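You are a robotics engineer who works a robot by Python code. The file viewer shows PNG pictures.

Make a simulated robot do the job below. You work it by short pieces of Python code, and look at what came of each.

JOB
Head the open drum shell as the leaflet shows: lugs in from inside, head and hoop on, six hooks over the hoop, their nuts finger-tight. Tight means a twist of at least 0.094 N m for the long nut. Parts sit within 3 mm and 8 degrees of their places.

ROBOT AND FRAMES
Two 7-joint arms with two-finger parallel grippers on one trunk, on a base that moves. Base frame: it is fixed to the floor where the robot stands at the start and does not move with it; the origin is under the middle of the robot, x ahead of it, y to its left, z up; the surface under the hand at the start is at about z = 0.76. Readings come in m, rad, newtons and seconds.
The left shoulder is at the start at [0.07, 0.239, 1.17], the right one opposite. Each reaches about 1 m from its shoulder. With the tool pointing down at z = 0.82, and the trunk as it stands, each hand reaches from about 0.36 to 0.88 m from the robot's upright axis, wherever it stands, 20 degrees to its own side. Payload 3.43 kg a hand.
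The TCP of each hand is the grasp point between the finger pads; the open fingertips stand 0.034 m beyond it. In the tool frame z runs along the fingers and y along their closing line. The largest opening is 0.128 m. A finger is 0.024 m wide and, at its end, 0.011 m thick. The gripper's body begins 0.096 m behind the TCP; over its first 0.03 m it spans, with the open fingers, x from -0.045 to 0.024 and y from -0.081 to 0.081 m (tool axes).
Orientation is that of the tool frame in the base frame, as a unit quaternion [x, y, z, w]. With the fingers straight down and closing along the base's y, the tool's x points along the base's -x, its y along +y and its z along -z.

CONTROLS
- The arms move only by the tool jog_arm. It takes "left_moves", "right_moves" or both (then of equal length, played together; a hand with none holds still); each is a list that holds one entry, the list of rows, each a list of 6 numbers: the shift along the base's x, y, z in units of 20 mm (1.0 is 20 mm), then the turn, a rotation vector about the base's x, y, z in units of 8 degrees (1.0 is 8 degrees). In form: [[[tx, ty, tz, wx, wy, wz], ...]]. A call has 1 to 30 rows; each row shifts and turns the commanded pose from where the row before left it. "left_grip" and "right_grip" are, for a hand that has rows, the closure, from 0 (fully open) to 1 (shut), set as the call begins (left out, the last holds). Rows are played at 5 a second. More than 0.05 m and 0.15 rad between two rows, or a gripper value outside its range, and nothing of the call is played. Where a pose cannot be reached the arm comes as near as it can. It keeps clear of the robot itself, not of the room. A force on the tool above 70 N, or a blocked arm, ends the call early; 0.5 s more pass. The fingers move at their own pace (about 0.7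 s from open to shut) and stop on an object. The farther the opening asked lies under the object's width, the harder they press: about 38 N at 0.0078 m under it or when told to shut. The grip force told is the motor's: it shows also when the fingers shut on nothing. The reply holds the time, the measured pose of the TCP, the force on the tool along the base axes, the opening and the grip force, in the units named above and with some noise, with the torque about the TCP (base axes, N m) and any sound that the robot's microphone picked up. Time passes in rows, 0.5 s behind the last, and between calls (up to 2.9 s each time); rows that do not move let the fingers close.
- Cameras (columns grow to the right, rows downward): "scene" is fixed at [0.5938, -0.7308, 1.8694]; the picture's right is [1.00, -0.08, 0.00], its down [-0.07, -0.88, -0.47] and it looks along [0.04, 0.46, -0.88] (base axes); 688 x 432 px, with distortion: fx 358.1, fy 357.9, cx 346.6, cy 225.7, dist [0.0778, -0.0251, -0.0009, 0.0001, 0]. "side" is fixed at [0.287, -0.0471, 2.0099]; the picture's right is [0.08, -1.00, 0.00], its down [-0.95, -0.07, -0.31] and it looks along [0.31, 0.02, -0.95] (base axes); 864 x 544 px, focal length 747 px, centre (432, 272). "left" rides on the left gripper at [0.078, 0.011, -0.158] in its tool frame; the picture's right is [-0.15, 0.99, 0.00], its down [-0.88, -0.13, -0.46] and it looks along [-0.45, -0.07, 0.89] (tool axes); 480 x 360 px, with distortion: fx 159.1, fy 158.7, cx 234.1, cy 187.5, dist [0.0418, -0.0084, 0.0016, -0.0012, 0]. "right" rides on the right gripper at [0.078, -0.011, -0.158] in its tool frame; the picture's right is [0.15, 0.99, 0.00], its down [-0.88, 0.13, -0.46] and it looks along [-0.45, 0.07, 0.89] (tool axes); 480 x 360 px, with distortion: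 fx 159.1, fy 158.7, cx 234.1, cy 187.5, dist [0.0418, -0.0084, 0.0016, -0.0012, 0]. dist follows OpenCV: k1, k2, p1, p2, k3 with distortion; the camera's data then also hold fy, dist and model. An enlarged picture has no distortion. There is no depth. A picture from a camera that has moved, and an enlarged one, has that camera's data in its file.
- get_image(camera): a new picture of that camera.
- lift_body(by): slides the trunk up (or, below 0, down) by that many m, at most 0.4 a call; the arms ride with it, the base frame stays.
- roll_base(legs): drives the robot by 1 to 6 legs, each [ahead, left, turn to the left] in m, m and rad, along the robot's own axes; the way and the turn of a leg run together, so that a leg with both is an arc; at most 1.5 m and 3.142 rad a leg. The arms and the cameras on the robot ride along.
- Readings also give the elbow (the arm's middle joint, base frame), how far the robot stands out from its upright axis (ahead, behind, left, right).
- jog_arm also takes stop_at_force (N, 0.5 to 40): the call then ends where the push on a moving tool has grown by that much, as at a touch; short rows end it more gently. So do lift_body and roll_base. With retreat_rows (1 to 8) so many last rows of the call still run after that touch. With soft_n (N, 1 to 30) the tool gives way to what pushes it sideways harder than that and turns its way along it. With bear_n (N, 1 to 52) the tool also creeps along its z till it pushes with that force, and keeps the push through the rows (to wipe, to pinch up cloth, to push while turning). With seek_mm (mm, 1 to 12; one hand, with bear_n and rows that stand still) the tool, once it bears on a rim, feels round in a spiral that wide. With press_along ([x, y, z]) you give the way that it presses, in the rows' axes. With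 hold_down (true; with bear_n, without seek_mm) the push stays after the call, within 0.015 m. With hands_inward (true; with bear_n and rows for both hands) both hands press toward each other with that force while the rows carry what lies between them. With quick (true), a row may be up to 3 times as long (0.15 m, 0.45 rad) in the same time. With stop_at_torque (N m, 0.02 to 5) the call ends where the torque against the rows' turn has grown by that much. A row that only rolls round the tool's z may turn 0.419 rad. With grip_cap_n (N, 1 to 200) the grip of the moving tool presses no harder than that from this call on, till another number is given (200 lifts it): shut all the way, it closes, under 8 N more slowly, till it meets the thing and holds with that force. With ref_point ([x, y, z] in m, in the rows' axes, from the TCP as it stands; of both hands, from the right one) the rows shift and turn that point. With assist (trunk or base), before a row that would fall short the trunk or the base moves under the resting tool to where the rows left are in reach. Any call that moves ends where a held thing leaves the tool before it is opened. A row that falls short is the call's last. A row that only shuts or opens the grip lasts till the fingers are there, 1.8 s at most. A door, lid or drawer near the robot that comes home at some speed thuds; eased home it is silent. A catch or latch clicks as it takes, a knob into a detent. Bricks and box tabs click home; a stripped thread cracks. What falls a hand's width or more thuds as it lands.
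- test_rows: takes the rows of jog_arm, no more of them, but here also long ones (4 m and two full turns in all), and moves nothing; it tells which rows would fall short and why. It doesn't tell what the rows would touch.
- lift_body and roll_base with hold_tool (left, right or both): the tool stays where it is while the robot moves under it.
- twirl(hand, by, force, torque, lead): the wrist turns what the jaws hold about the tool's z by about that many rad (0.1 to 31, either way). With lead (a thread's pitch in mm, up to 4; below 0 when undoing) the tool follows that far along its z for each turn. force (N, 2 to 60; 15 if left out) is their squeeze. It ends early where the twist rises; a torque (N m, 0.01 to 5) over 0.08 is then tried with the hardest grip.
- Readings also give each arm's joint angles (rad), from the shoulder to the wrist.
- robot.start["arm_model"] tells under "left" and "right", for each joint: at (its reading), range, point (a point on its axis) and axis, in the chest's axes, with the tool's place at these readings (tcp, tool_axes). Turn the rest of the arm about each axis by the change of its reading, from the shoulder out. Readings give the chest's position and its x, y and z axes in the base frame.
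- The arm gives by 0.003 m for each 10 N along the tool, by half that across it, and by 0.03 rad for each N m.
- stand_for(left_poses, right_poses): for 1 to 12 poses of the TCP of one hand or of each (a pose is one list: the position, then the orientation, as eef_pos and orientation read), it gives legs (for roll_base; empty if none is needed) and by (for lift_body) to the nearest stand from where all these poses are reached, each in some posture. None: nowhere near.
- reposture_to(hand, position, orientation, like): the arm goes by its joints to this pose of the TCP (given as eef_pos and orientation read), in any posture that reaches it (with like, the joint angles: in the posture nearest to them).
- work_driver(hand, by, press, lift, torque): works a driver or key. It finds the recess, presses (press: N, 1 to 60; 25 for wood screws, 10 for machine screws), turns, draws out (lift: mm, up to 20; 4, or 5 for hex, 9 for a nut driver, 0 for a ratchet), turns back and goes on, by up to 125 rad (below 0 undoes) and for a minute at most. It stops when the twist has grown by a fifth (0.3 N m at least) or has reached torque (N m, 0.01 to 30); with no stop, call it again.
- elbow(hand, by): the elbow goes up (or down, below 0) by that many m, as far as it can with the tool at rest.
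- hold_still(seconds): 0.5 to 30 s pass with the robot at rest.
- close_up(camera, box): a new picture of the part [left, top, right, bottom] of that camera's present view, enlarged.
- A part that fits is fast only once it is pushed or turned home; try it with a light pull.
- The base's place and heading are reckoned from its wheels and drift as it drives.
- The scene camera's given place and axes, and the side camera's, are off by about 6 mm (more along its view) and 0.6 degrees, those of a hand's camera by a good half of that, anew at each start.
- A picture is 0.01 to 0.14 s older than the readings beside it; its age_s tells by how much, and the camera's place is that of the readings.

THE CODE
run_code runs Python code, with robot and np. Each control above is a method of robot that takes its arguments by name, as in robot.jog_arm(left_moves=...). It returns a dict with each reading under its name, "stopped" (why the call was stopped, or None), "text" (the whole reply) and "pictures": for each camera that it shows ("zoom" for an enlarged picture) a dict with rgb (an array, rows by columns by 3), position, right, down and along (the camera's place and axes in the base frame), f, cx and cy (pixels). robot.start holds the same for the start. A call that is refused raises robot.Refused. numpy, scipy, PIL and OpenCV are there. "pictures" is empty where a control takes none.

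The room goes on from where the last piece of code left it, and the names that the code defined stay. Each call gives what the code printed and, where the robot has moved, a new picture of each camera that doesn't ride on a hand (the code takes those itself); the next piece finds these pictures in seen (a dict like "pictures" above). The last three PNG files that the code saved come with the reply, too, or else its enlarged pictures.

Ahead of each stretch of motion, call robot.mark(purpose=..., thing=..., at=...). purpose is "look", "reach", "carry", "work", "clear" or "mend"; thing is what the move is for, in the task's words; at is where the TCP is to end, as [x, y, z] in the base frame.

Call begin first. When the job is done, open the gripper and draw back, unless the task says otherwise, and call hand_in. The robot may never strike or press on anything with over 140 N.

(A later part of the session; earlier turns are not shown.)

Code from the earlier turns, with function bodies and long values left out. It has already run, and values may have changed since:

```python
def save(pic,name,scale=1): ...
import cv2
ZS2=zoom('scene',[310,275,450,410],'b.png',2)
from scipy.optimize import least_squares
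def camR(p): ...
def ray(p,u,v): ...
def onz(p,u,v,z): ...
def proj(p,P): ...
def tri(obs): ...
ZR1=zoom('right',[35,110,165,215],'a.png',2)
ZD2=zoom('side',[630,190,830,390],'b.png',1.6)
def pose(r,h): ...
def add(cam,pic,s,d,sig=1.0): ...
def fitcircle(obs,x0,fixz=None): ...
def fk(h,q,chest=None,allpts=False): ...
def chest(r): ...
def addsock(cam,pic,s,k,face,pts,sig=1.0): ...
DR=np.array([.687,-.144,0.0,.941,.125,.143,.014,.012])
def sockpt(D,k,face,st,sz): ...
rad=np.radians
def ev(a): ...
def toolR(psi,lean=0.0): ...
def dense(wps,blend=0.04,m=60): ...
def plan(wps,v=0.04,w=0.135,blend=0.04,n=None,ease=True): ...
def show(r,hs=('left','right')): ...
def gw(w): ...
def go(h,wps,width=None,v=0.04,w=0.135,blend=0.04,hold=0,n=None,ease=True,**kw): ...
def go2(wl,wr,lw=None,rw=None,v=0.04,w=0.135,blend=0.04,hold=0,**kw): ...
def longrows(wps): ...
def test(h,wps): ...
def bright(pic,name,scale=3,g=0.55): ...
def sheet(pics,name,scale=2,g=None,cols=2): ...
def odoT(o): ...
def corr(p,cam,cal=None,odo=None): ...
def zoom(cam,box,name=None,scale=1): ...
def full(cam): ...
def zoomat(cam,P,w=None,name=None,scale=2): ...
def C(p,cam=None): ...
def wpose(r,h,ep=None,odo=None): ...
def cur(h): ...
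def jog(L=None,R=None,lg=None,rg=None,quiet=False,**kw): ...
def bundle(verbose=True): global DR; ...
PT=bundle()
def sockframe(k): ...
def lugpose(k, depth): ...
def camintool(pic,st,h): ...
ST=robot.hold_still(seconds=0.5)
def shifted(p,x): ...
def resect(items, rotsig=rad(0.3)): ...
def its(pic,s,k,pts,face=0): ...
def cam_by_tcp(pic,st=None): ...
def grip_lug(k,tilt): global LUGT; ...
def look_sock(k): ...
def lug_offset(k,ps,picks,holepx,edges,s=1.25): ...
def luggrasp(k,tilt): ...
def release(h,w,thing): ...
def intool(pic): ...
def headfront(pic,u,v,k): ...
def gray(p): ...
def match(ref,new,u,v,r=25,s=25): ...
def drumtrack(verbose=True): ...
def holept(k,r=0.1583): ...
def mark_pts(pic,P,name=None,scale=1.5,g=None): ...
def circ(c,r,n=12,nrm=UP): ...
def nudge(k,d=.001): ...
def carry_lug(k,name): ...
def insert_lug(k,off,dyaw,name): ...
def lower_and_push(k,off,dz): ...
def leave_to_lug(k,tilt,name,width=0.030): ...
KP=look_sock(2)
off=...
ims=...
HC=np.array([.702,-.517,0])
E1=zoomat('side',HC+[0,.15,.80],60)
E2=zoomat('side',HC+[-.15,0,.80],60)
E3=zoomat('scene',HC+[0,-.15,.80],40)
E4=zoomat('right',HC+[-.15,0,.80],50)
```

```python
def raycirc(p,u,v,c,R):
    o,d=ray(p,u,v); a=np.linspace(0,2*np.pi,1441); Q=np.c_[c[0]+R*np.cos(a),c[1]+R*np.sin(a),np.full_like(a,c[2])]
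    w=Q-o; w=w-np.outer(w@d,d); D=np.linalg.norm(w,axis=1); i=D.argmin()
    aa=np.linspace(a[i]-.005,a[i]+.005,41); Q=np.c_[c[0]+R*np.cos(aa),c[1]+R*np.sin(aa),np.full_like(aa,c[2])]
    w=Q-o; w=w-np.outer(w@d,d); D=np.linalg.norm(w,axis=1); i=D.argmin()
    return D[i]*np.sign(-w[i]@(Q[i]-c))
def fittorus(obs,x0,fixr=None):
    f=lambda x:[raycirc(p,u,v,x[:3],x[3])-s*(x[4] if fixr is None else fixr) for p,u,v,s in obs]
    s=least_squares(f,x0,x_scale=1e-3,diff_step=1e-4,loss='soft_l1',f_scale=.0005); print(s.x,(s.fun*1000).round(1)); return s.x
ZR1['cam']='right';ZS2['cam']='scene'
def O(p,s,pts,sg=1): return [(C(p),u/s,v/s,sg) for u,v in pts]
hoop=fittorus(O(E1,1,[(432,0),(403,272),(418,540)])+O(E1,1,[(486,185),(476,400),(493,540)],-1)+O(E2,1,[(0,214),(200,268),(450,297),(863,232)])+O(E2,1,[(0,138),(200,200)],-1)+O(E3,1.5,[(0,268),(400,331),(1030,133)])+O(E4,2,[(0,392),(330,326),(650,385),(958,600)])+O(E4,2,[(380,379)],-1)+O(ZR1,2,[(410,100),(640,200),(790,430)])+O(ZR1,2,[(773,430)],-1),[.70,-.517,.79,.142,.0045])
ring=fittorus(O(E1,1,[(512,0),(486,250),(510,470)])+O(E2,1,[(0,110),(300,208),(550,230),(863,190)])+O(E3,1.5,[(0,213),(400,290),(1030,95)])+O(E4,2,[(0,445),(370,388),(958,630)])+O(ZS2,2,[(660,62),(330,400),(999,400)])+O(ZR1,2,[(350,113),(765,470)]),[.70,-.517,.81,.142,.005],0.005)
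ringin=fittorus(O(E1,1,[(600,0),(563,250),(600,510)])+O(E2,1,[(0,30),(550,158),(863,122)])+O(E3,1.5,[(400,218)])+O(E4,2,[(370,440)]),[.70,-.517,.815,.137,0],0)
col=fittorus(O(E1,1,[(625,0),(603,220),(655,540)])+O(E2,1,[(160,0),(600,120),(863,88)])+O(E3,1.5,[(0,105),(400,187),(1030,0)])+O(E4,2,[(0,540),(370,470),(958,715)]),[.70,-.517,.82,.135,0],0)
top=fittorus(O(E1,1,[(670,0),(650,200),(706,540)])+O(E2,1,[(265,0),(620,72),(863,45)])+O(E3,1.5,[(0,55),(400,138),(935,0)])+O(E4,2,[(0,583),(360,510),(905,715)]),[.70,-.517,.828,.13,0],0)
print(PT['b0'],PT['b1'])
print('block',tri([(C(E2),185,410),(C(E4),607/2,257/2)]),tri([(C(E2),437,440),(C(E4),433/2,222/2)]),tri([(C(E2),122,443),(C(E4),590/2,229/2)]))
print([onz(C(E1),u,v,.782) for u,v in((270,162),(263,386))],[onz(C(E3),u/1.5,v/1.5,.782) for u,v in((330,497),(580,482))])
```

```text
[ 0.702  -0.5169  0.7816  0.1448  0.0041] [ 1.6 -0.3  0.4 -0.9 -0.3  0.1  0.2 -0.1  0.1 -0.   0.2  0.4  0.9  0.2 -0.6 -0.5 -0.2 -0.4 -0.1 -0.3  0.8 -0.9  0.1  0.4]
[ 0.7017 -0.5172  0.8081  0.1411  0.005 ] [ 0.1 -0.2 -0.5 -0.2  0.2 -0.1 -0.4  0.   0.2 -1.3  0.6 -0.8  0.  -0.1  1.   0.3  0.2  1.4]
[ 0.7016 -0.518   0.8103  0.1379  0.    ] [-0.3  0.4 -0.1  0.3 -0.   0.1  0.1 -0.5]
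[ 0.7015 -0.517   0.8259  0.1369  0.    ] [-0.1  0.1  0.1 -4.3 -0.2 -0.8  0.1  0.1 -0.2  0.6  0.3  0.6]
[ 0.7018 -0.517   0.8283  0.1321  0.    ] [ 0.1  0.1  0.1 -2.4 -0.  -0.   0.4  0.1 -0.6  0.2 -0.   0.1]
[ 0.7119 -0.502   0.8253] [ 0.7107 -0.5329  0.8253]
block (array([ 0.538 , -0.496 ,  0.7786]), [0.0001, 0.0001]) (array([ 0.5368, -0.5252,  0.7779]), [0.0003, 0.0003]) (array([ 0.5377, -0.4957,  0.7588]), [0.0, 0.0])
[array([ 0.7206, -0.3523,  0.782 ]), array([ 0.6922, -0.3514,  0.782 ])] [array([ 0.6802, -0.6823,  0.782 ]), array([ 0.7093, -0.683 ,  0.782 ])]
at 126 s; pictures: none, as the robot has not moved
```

```python
HC=np.array([.7017,-.5171,0]); AZ=rad(128); WOP=0.08
def ringpose(c,z,Rout,gap,depth,lean=rad(5)):
    out={}
    for h,az in(('left',AZ),('right',AZ-np.pi)):
        e=ev(az); R=toolR(AZ-np.pi,lean if h=='left' else -lean)
        cp=np.array([c[0],c[1],z])+e*(np.sqrt(Rout**2-(WOP/2)**2)+gap)
        sx=-1 if h=='left' else 1
        out[h]=(cp-R@[sx*.012,0,.034-depth],R)
    return out
G=ringpose(HC,.809,.146,.007,.010); print(G)
DC=np.array([DR[0],DR[1],0])
p,R=cur('left')
inw=DC-[p[0],p[1],0]; inw/=np.linalg.norm(inw)
WL=[(p+inw*.02+[0,0,.02],R,.015),(p+inw*.05+[0,0,.125],toolR(rad(-200),rad(4)),.04),(np.array([.62,-.30,1.09]),toolR(rad(-110),rad(4)),.06),(G['left'][0]+[0,0,.16],G['left'][1],.05),(G['left'][0]+[0,0,.03],G['left'][1])]
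WR=[(G['right'][0]+[-.03,0,.18],G['right'][1],.08),(G['right'][0]+[0,0,.03],G['right'][1])]
Gd=ringpose(DC,1.007,.146,0,.010)
TL=WL+[G['left'],(G['left'][0]+[0,0,.26],G['left'][1]),(Gd['left'][0]+[0,0,.06],G['left'][1]),Gd['left']]
TR=[cur('right')]*3+WR+[G['right'],(G['right'][0]+[0,0,.26],G['right'][1]),(Gd['right'][0]+[0,0,.06],G['right'][1]),Gd['right']]
print(robot.test_rows(left_moves=[longrows([cur('left')]+TL)],right_moves=[longrows([cur('right')]+TR)])['text'])
```

```text
{'left': (array([ 0.6023, -0.3899,  0.8319]), array([[-0.6133,  0.788 ,  0.0537],
       [ 0.785 ,  0.6157, -0.0687],
       [-0.0872,  0.    , -0.9962]])), 'right': (array([ 0.8011, -0.6443,  0.8319]), array([[-0.6133,  0.788 , -0.0537],
       [ 0.785 ,  0.6157,  0.0687],
       [ 0.0872,  0.    , -0.9962]]))}
every row is in reach
at 126 s; pictures: scene, side
```

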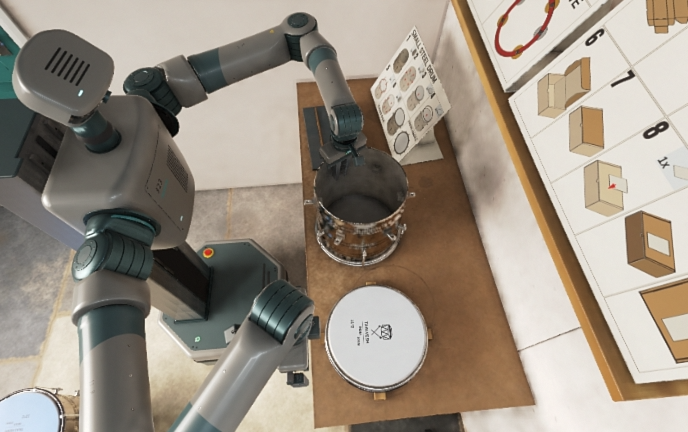

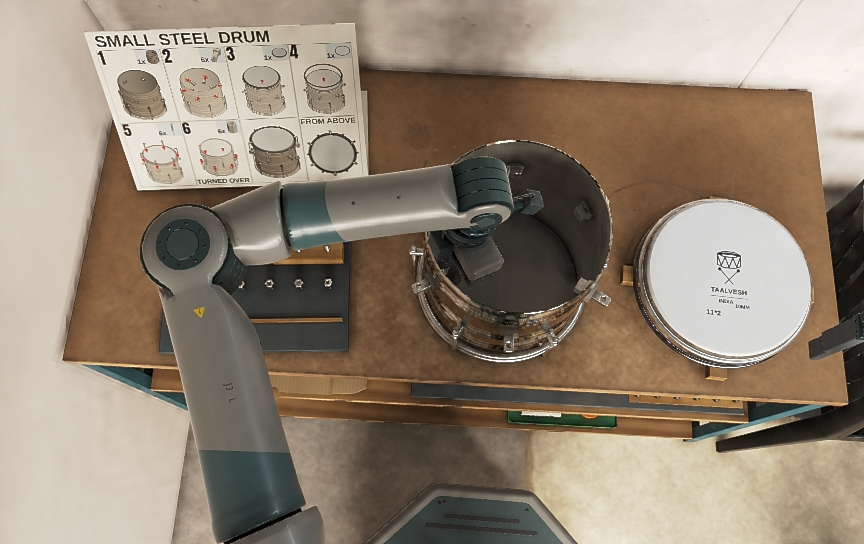

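```python
release('left',.030,'sixth lug')
WL[2]=(np.array([.61,-.35,1.105]),toolR(rad(-95),rad(4)),.05)
robot.mark(purpose='reach',thing='head',at=G['left'][0].tolist())
a=plan([cur('left')]+WL); n=len(a); b=np.r_[np.zeros((n-20,6)),plan([cur('right')]+WR,n=20)]; print(n)
k=n-28 if n>34 else 6
jog(a[:k],b[:k],quiet=True); jog(a[k:],b[k:],gw(WOP),gw(WOP))
for h in('left','right'): print(cur(h)[0]-G[h][0])
sheet([zoom('left',[150,120,330,255]),zoom('right',[150,120,330,255])],'a.png',1.5)
```

```text
31
left [ 0.6014 -0.3905  0.8608] F [-0.5, -1.6, -0.6] T [-0.01, -0.03, -0.01] w 0.0798 0.0 q [ 1.77 -0.26 -2.05  1.42  1.8  -1.02  0.69]
right [ 0.7978 -0.6453  0.8624] F [0.5, 0.0, 0.0] T [0.04, 0.0, -0.05] w 0.0802 0.1 q [ 1.5   0.78 -1.69  0.97 -1.44  1.44 -2.06]
t 134.1 stop None ["left joints allow a turn about the tool's z of: [3.665, -2.443]", "right joints allow a turn about the tool's z of: [5.061, -0.873]"]
[-0.0001  0.0001  0.0289]
[-0.0025 -0.0002  0.0305]
at 134 s; pictures: scene, side, a.png
```

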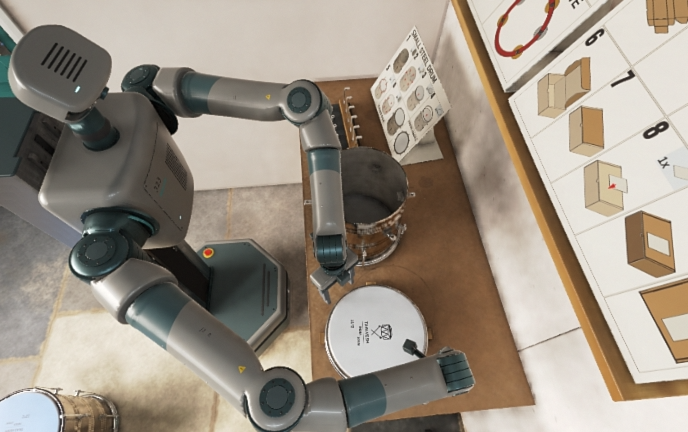

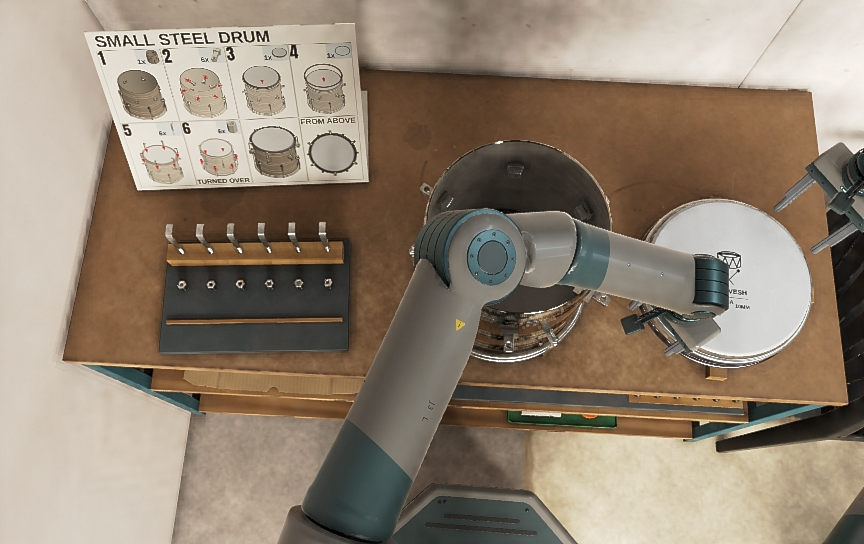

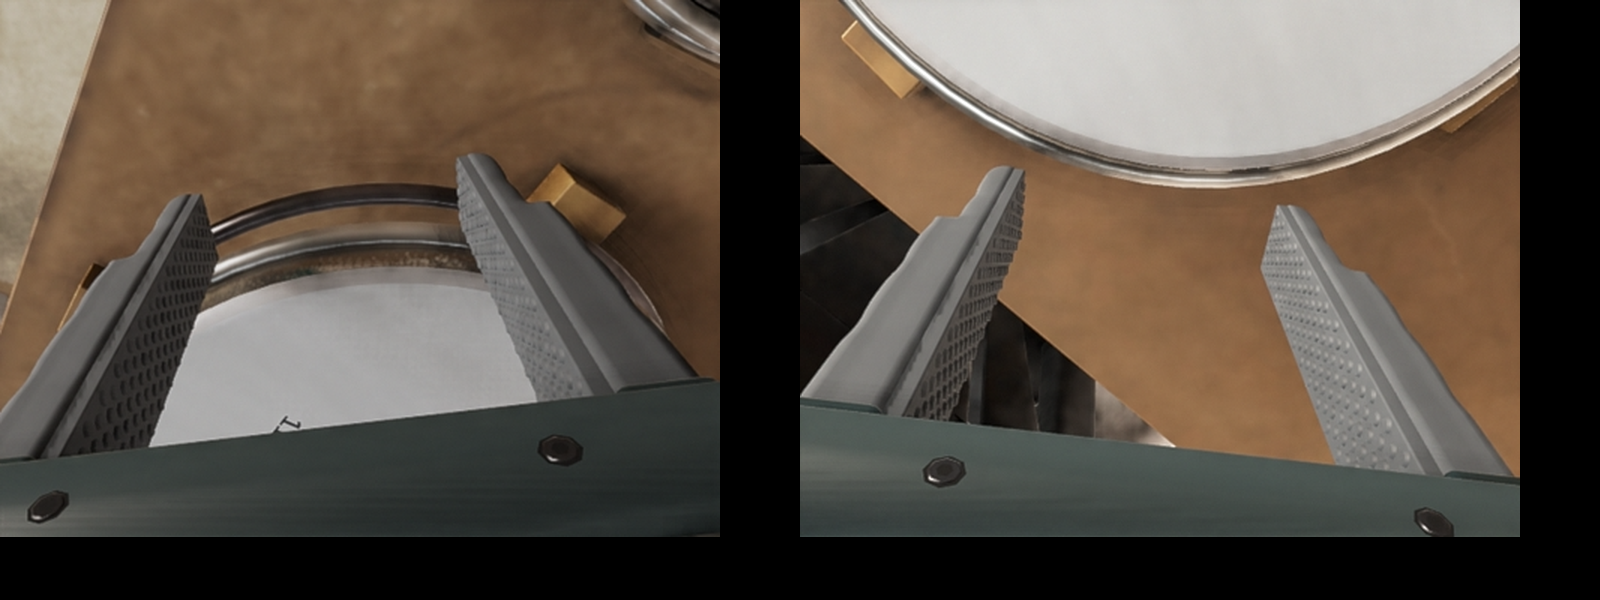

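```python
def tips(h,w=None):
    p,R=cur(h); w=w or ST[h+'_gripper_width']; return np.array([p+R@[x,s*w/2,.034] for x in(-.012,.012) for s in(-1,1)])
pl=zoom('left',[180,150,300,240]);pr=zoom('right',[180,130,300,220]); ps=zoomat('side',tips('right').mean(0),100)
top=circ(HC+[0,0,.8275],.1321,90)
ims=[mark_pts(pl,np.r_[top,circ(HC+[0,0,.782],.1448,90),tips('left')],scale=1.2),mark_pts(pr,np.r_[top,circ(HC+[0,0,.809],.141,90),tips('right')],scale=1.2),mark_pts(ps,np.r_[top,tips('right')],scale=.68)]
sheet(ims,'a.png',1,cols=3)
```

```text
at 134 s; pictures: a.png
```

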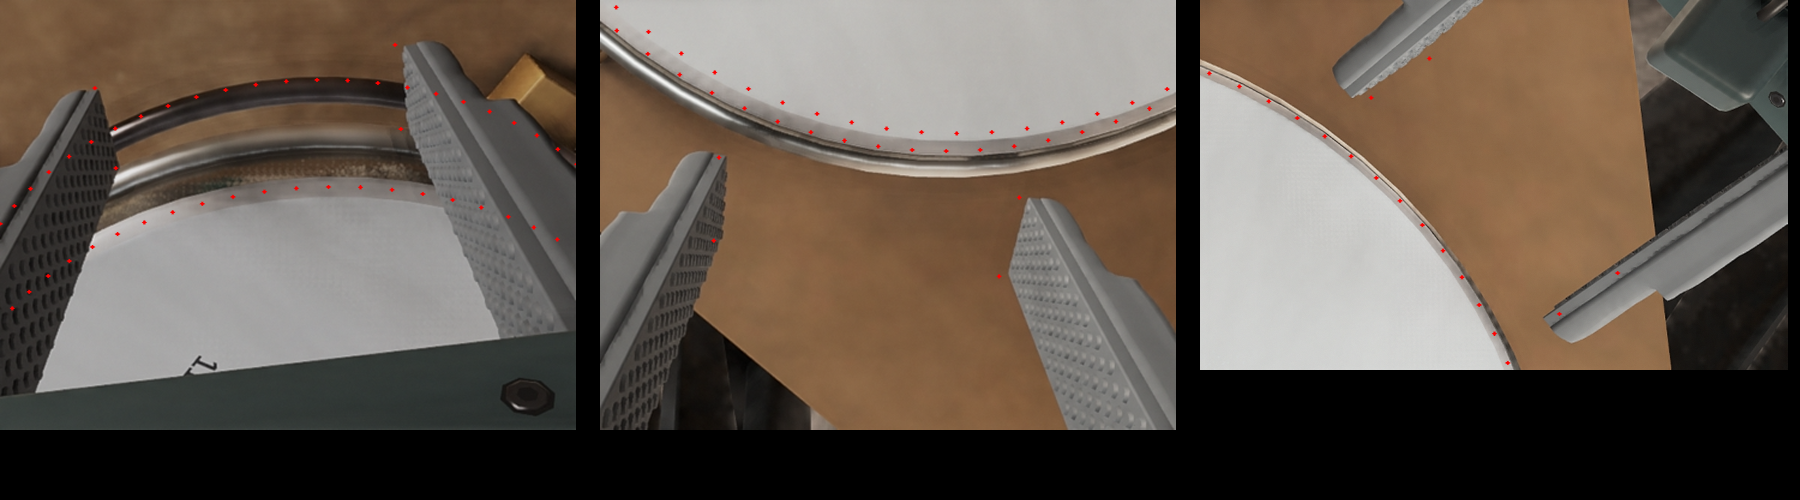

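```python
er=ev(AZ-np.pi)
robot.mark(purpose='reach',thing='head',at=G['left'][0].tolist())
go2([(G['left'][0]+er*.003,G['left'][1])],[(G['right'][0]+er*.001,G['right'][1])],v=0.008,stop_at_force=5,quiet=True)
for h in('left','right'): print(cur(h)[0]-G[h][0],ST[h+'_ft_force'])
if not ST['stopped']:
    mid=(cur('left')[0]-cur('right')[0])/2
    jog(np.zeros((5,6)),np.zeros((5,6)),bear_n=12,hands_inward=True,ref_point=mid.tolist())
    for h in('left','right'): print(cur(h)[0]-G[h][0],ST.get(h+'_mean force'))
pl=zoom('left',[180,150,300,240]);pr=zoom('right',[180,130,300,220]); sheet([pl,pr],'a.png',1.5)
```

```text
[ 0.0034 -0.0033  0.0013] [0.2, -0.8, 0.3]
[ 0.0027 -0.0007 -0.0003] [-0.4, -0.2, 0.0]
left [ 0.6075 -0.3973  0.8323] F [-6.8, 8.4, 2.4] T [0.2, 0.14, -0.27] w 0.0798 0.2 q [ 1.68 -0.28 -2.03  1.34  1.74 -1.07  0.65]
right [ 0.7987 -0.6417  0.8321] F [6.6, -9.3, 0.4] T [-0.23, -0.14, 0.49] w 0.0803 0.2 q [ 1.46  0.77 -1.69  0.96 -1.46  1.39 -2.07]
t 137.3 stop None ["left joints allow a turn about the tool's z of: [3.665, -2.443]", "right joints allow a turn about the tool's z of: [5.061, -0.873]"]
[ 0.006  -0.0067  0.0004] [-4.23, 6.12, 1.29]
[-0.0016  0.0034  0.0002] [4.65, -5.96, 0.62]
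at 137 s; pictures: scene, side, a.png
```

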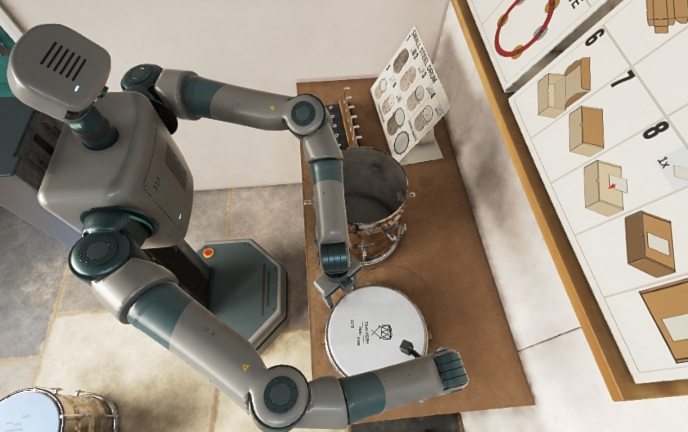

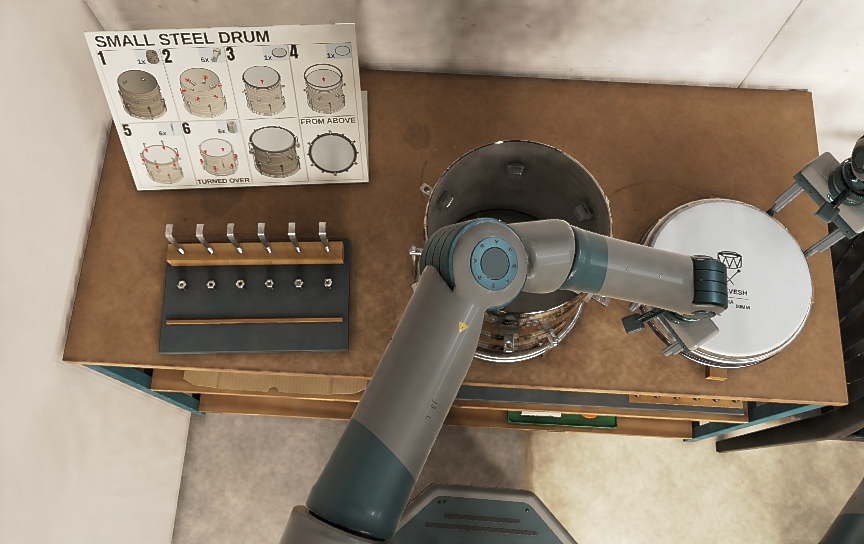

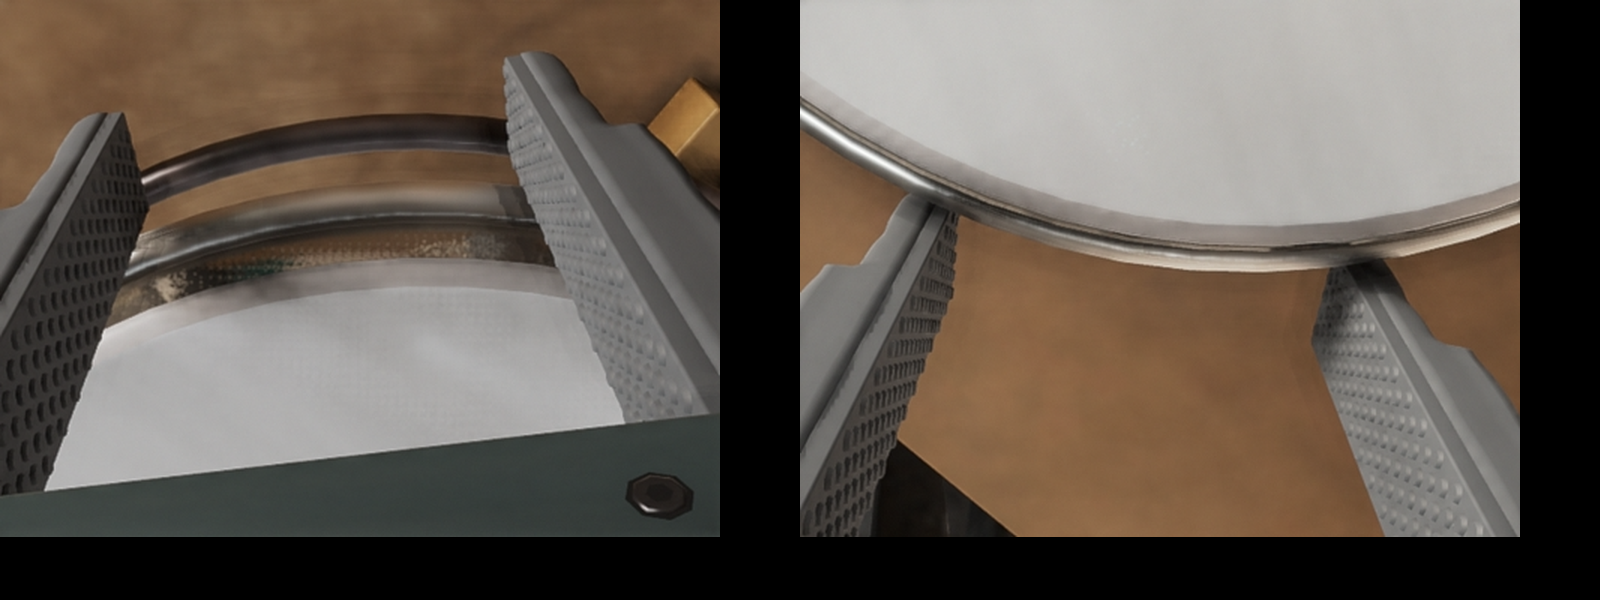

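```python
def sq(rl,rr,n=12,**kw):
    r=jog(np.array(rl,float),np.array(rr,float),bear_n=n,hands_inward=True,quiet=True,**kw)
    for h in('left','right'):
        F=np.array(r[h+'_ft_force']);T=np.array(r[h+'_ft_torque']); print(h,cur(h)[0],'F',F,r.get(h+'_mean force'),'T',T,'s',round(T[2]/np.cross(cur(h)[1][:,1],F)[2],3))
    print(r['clock'],r['stopped'],[l for l in r['text'].split('\n') if 'sound' in l or 'heard' in l])
sq([[0,0,0,0,0,-.7/8],[0]*6,[0]*6],[[0,0,0,0,0,1.6/8],[0]*6,[0]*6])
```

```text
left [ 0.608  -0.397   0.8322] F [-7.3  9.1  1.6] [-6.96, 8.87, 1.54] T [ 0.26  0.23 -0.06] s -0.005
right [ 0.7995 -0.641   0.8321] F [  8.6 -10.2  -0.1] [7.04, -8.7, 0.69] T [-0.25 -0.17  0.02] s -0.001
138.1 None []
at 138 s; pictures: scene, side
```

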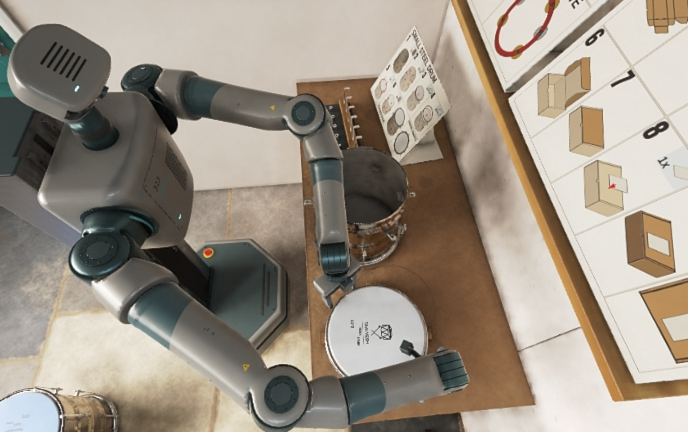

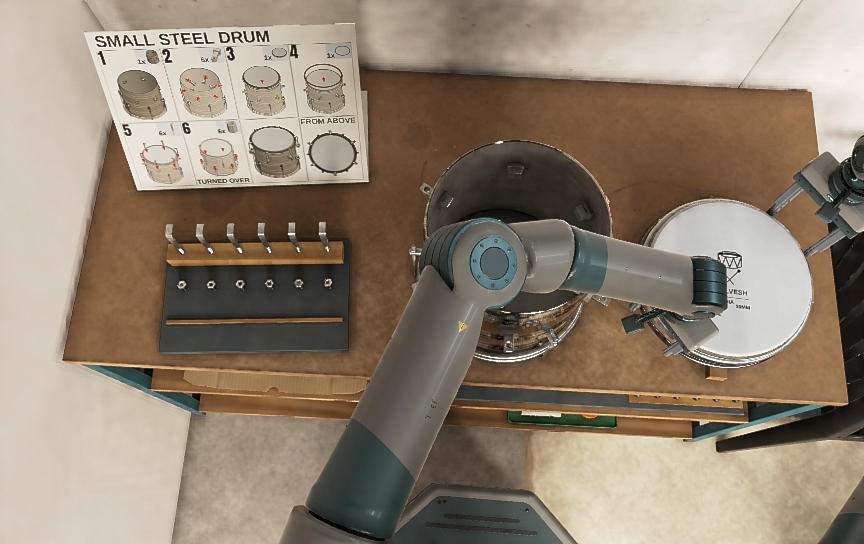

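```python
robot.mark(purpose='carry',thing='head',at=(cur('left')[0]+[0,0,.27]).tolist())
up=[[0,0,z/.02,0,0,0] for z in(.002,.004,.007,.01,.012,.01,.005)]
sq(up+[[0]*6]*2,up+[[0]*6]*2,n=14)
pl=zoom('left',[180,150,300,240]);pr=zoom('right',[180,130,300,220]); sheet([pl,pr],'a.png',1.2)
```

```text
left [ 0.6078 -0.3977  0.8821] F [-8.4 11.1 -0.1] [-9.16, 11.13, -0.42] T [0.31 0.18 0.01] s 0.001
right [ 0.8014 -0.6406  0.8806] F [  9.1 -10.8  -0.4] [8.32, -11.09, -0.54] T [-0.28 -0.17 -0.11] s 0.008
140.2 None []
at 140 s; pictures: scene, side, a.png
```

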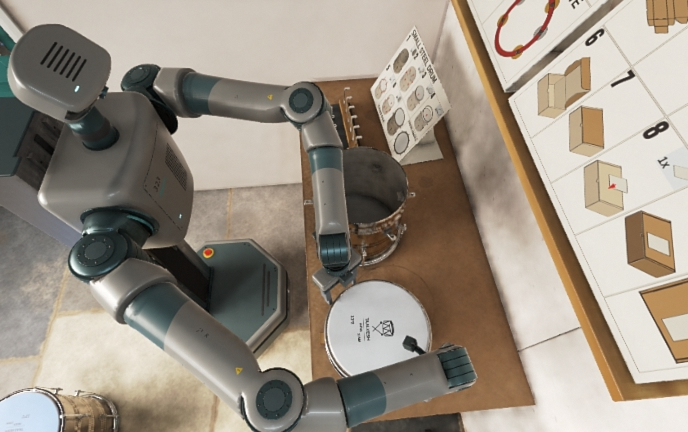

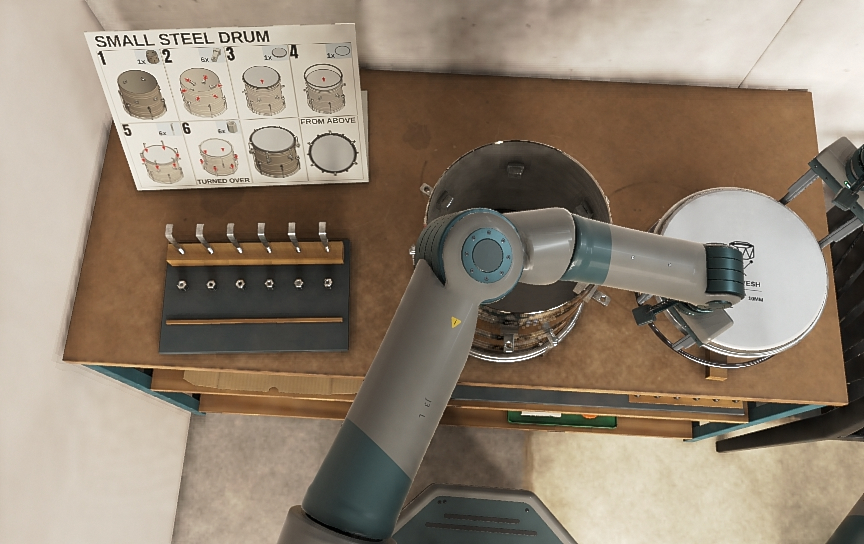

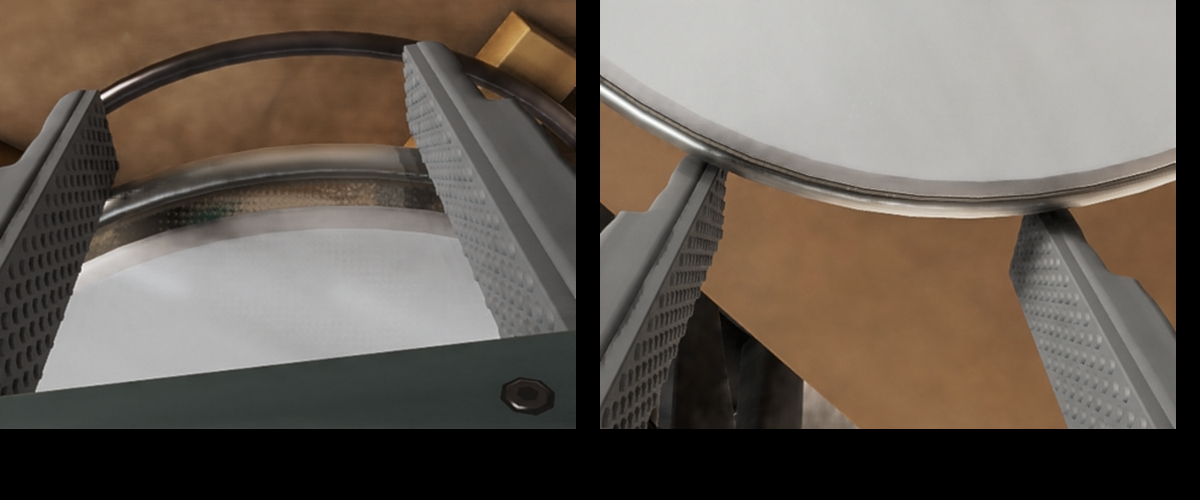

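```python
def carry2(offs,v=0.03,blend=0.04,n=14,hold=0,**kw):
    I=np.eye(3); rows=plan([(np.zeros(3),I)]+[(np.array(o,float),I) for o in offs],v=v,blend=blend)
    if hold: rows=np.r_[rows,np.zeros((hold,6))]
    print(len(rows)); sq(rows,rows,n=n,**kw)
d=DC-HC-[.002,-.0015,0]
robot.mark(purpose='carry',thing='head',at=(cur('left')[0]+d+[0,0,.15]).tolist())
carry2([[0,0,.205],d+[0,0,.205],d+[0,0,.178]],blend=.05,hold=2)
ZHs=zoomat('side',DC+[0,0,1.05],260,'a.png',1.5); ZHc=zoomat('scene',DC+[0,0,1.03],130,'b.png',1.5)
pl=zoom('left',[140,110,340,260],'c.png',2)
```

```text
24
left [ 0.6159 -0.0527  1.0627] F [-0.6  0.4  1.1] [-0.04, 0.58, 0.7] T [-0.02  0.02  0.01] s 0.015
right [ 0.7589 -0.2322  1.061 ] F [ 3.4 -4.2  5.3] [1.18, -1.7, 3.59] T [-0.16 -0.16  0.07] s -0.013
145.5 None ['heard: thud']
at 146 s; pictures: scene, side, a.png, b.png, c.png
```

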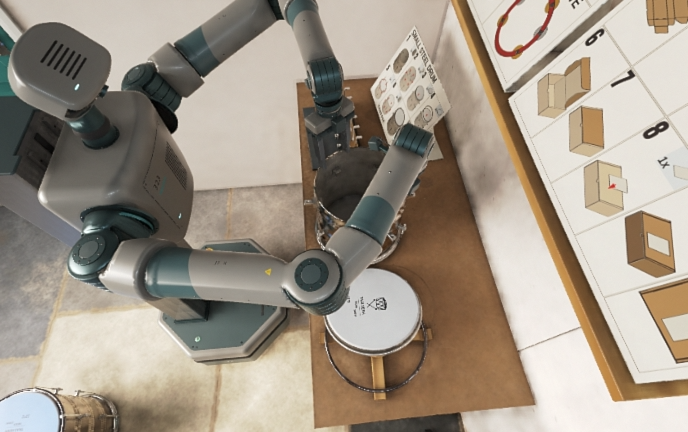

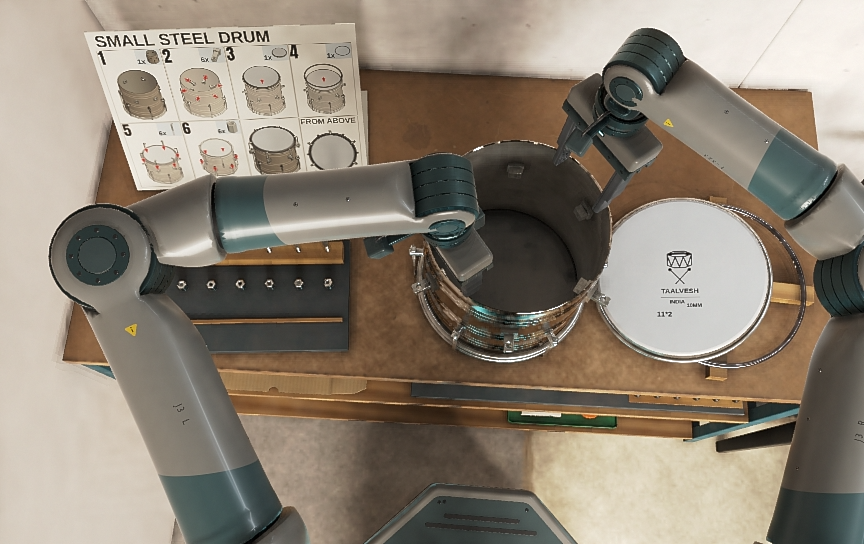

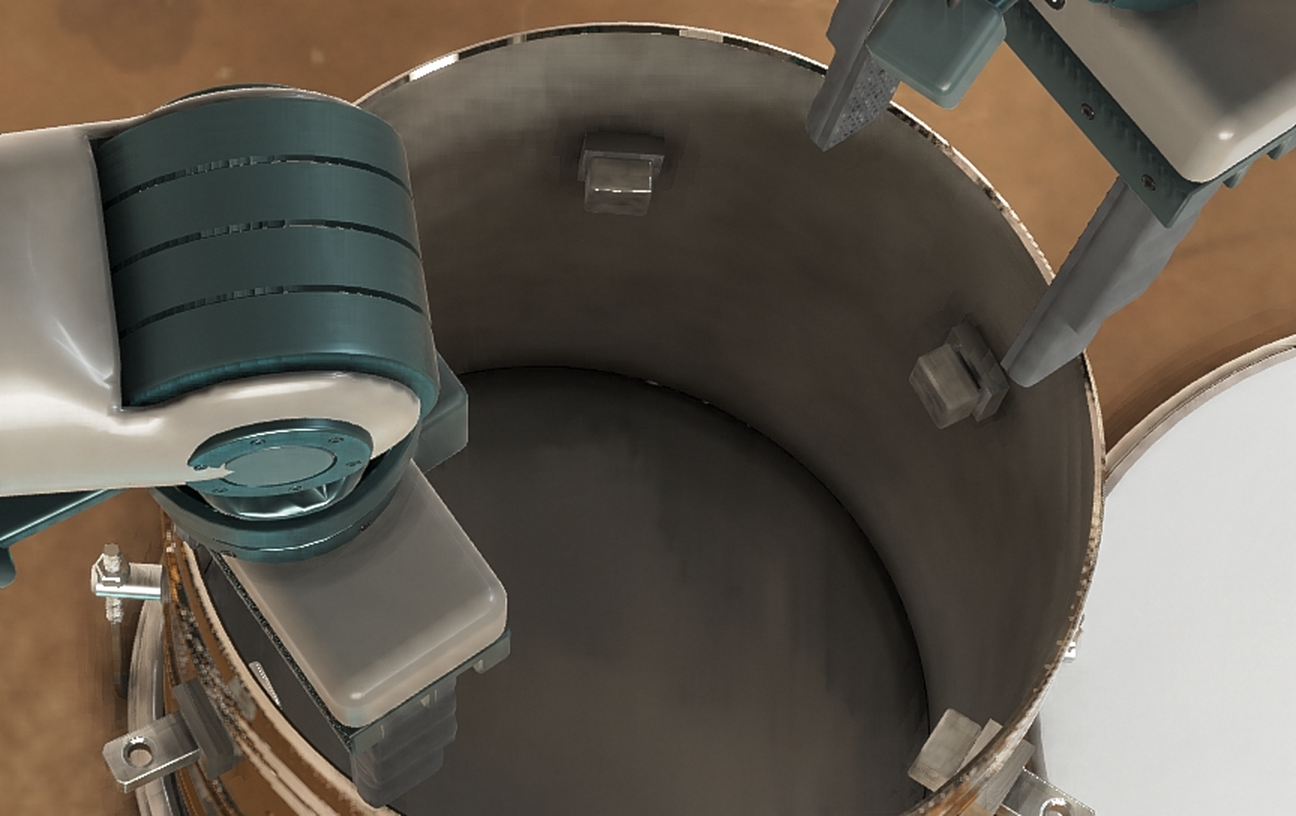

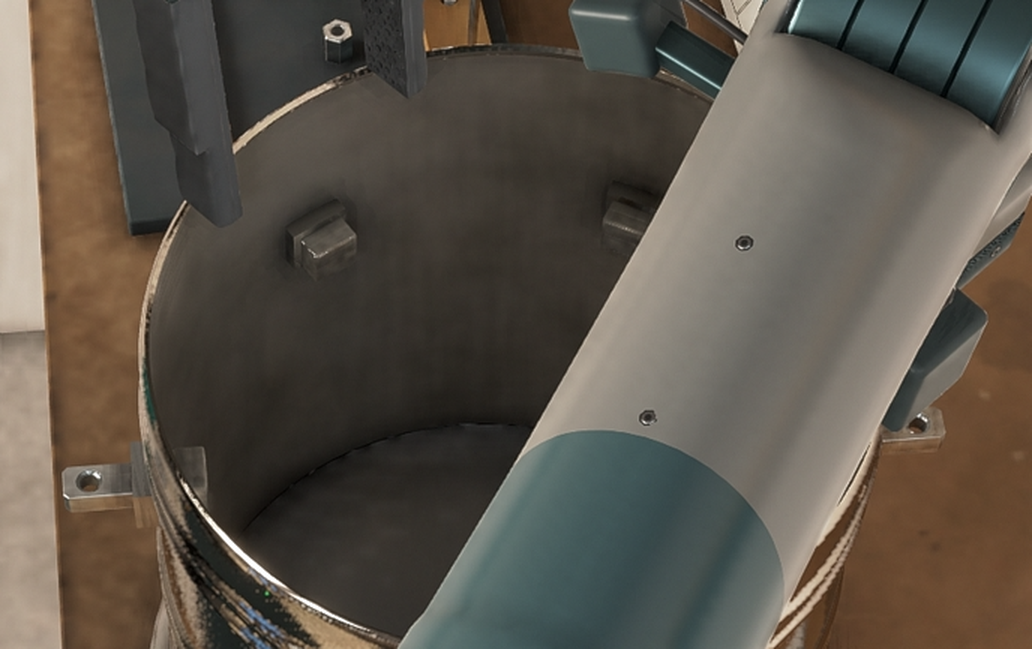

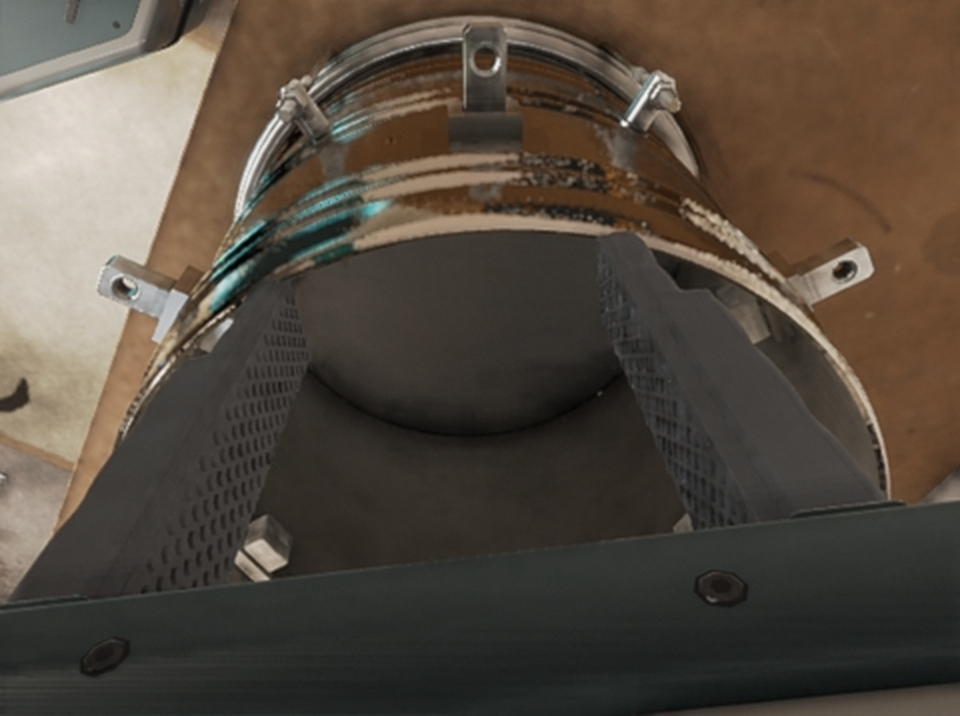

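```python
robot.mark(purpose='mend',thing='head',at=(cur('right')[0]+[0,0,.03]).tolist())
eo=ev(AZ)
go2([(cur('left')[0]+[0,0,.03]+eo*.02,cur('left')[1])],[(cur('right')[0]+[0,0,.03]-eo*.02,cur('right')[1])],v=.02)
Q1=zoomat('side',[.70,-.46,.82],300,'a.png',1.5); Q2=zoomat('scene',[.70,-.46,.82],170,'b.png',1.5)
```

```text
left [ 0.6029 -0.038   1.0913] F [0.5, -0.7, 0.1] T [-0.03, 0.02, 0.01] w 0.0798 0.1 q [ 1.95  0.64 -1.64  2.02  1.87 -1.5   0.45]
right [ 0.7687 -0.2498  1.09  ] F [0.4, 0.5, -0.3] T [0.02, -0.06, 0.0] w 0.0804 0.1 q [ 1.77  0.32 -1.52  1.25 -1.34  1.72 -1.31]
t 147.3 stop None ["left joints allow a turn about the tool's z of: [3.491, -2.967]", "right joints allow a turn about the tool's z of: [4.712, -1.571]"]
at 147 s; pictures: scene, side, a.png, b.png
```

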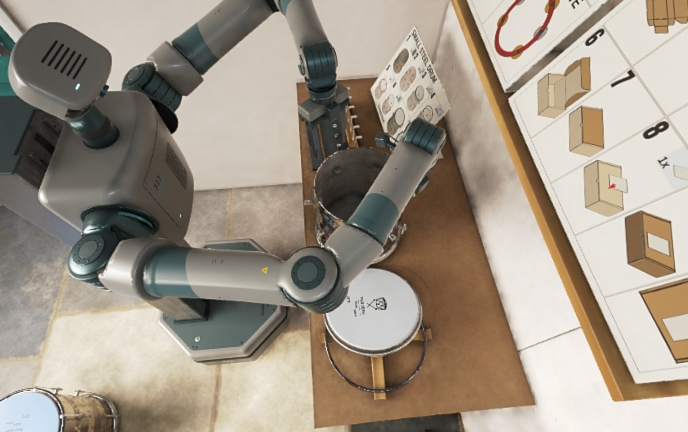

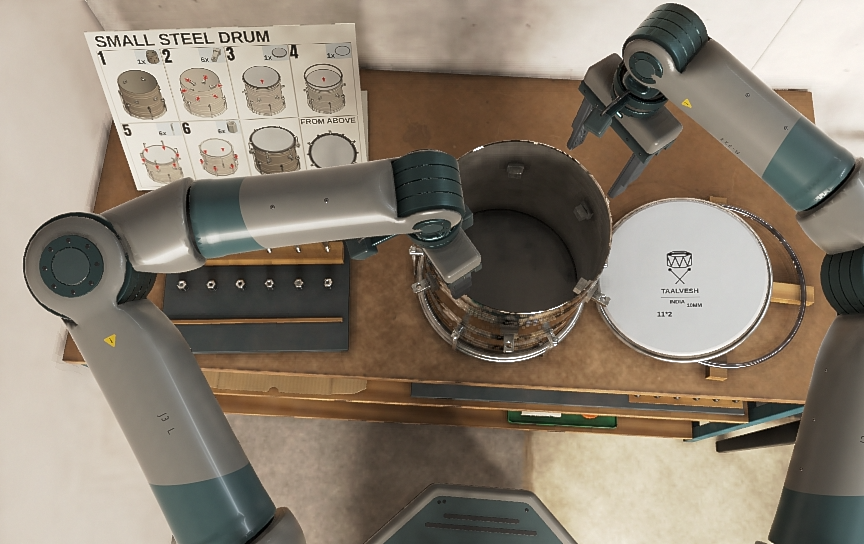

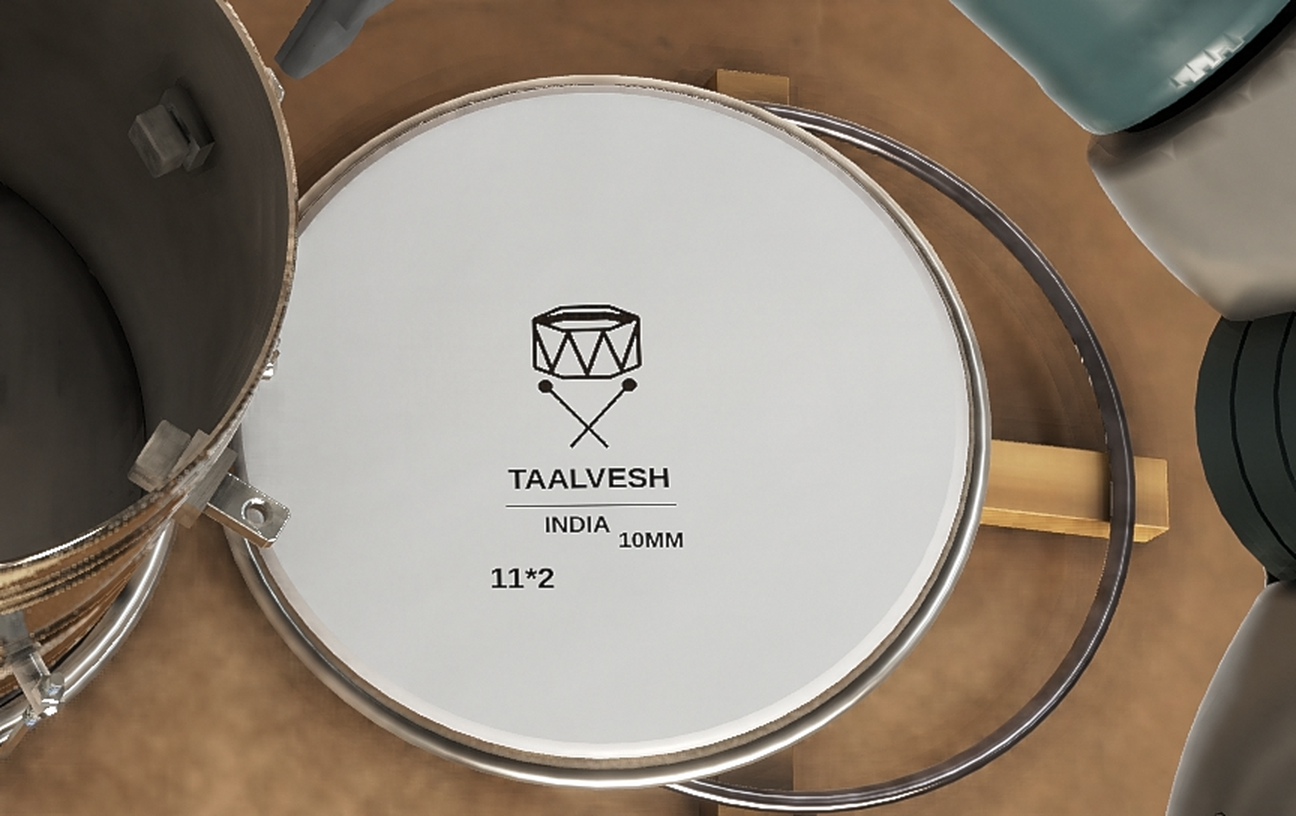

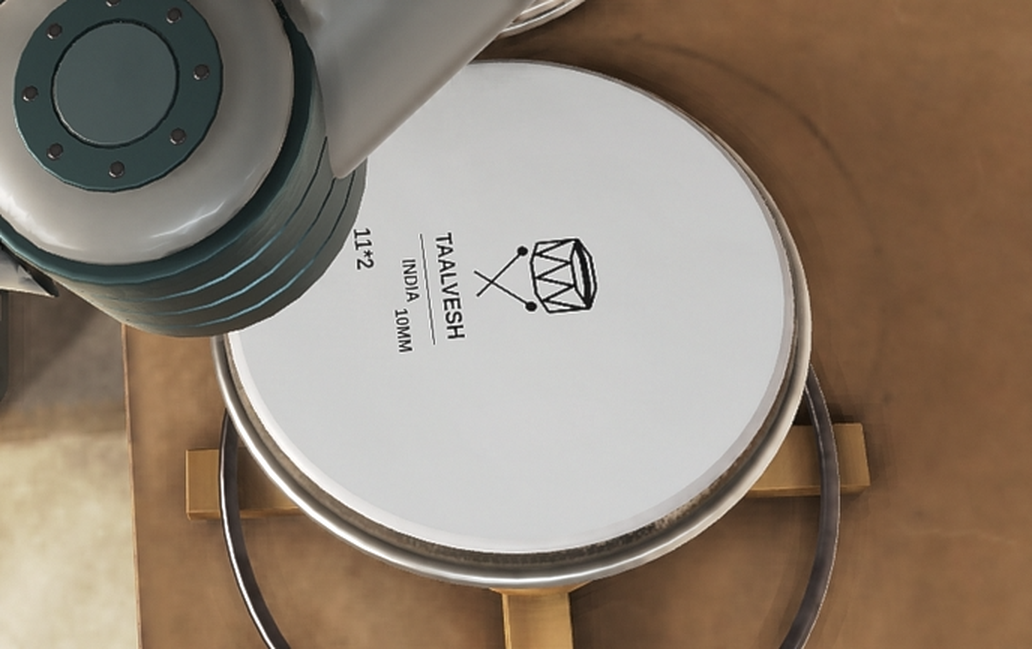

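```python
def whitepts(pic,seed):
    a=np.asarray(pic['rgb']).astype(np.float32); u,v=[int(x) for x in seed]
    ref=np.median(a[v-12:v+12,u-12:u+12].reshape(-1,3),0); ch=a/ref
    m=((ch.min(2)>.68)&(ch.max(2)-ch.min(2)<.13)).astype(np.uint8)
    m=cv2.morphologyEx(m,cv2.MORPH_OPEN,np.ones((3,3),np.uint8))
    n,lab=cv2.connectedComponents(m); l=np.bincount(lab[v-12:v+12,u-12:u+12].ravel()).argmax()
    c=max(cv2.findContours((lab==l).astype(np.uint8),cv2.RETR_EXTERNAL,cv2.CHAIN_APPROX_NONE)[0],key=len)[:,0,:]+.5
    H,W=m.shape; c=c[(c[:,0]>3)&(c[:,1]>3)&(c[:,0]<W-3)&(c[:,1]<H-3)]
    return c[::6]
def fithead(pics,c0,Rr=None):
    rays=[]
    for p in pics:
        c=C(p); pts=whitepts(p,proj(c,np.array(c0)+[-.03,-.07,0])[0]); rays+=[ray(c,u,v) for u,v in pts]
    o=np.array([r[0] for r in rays]);d=np.array([r[1] for r in rays])
    def res(x):
        n=np.array([x[3],x[4],1.]); t=((x[:3]-o)@n)/(d@n); return np.linalg.norm(o+d*t[:,None]-x[:3],axis=1)-(Rr or x[5])
    x=np.r_[c0,0,0,.136]
    for fs in(.004,.001,.0004): x=least_squares(res,x,loss='cauchy',f_scale=fs,x_scale=[1,1,1,7,7,1]).x
    r=res(x); print('head',x[:3],'tilt deg',np.degrees(x[3:5]),'R',x[5],'inl',(np.abs(r)<.0008).sum(),len(r)); return x
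ZS2['cam']='scene'; ZD2['cam']='side'
h0=fithead([ZS2,ZD2],[.7017,-.517,.826])
h1=fithead([Q1,Q2],[.70,-.45,.826],h0[5])
for a,b in(((545,386),(522,251)),((629,384),(531,306)),((522,578),(363,248)),((651,540),(403,331))): print(tri([(C(Q1),a[0]/1.5,a[1]/1.5),(C(Q2),b[0]/1.5,b[1]/1.5)]))
print([onz(C(Q1),u/1.5,v/1.5,.782) for u,v in((1136,500),(830,810),(790,105))])
ims=[mark_pts(zoomat('left',holept(k),60),circ(holept(k),.005),scale=.8) for k in(1,2,3)]+[mark_pts(zoomat('side',holept(k),40),circ(holept(k),.005),scale=.45) for k in(2,3,4)]; sheet(ims,'a.png',1,cols=3)
```

```text
head [ 0.7011 -0.5178  0.8243] tilt deg [ 0.7221 -0.2572] R 0.13613420090071485 inl 211 734
head [ 0.6981 -0.4385  0.8147] tilt deg [-1.9983 17.1794] R 0.136 inl 280 405
(array([ 0.7072, -0.4216,  0.8157]), [0.0002, 0.0002])
(array([ 0.7074, -0.4513,  0.8247]), [0.0002, 0.0002])
(array([ 0.63  , -0.4127,  0.8112]), [0.0003, 0.0003])
(array([ 0.6453, -0.4583,  0.8238]), [0.0003, 0.0003])
[array([ 0.6898, -0.6654,  0.782 ]), array([ 0.5552, -0.5383,  0.782 ]), array([ 0.8497, -0.5355,  0.782 ])]
at 147 s; pictures: a.png
```

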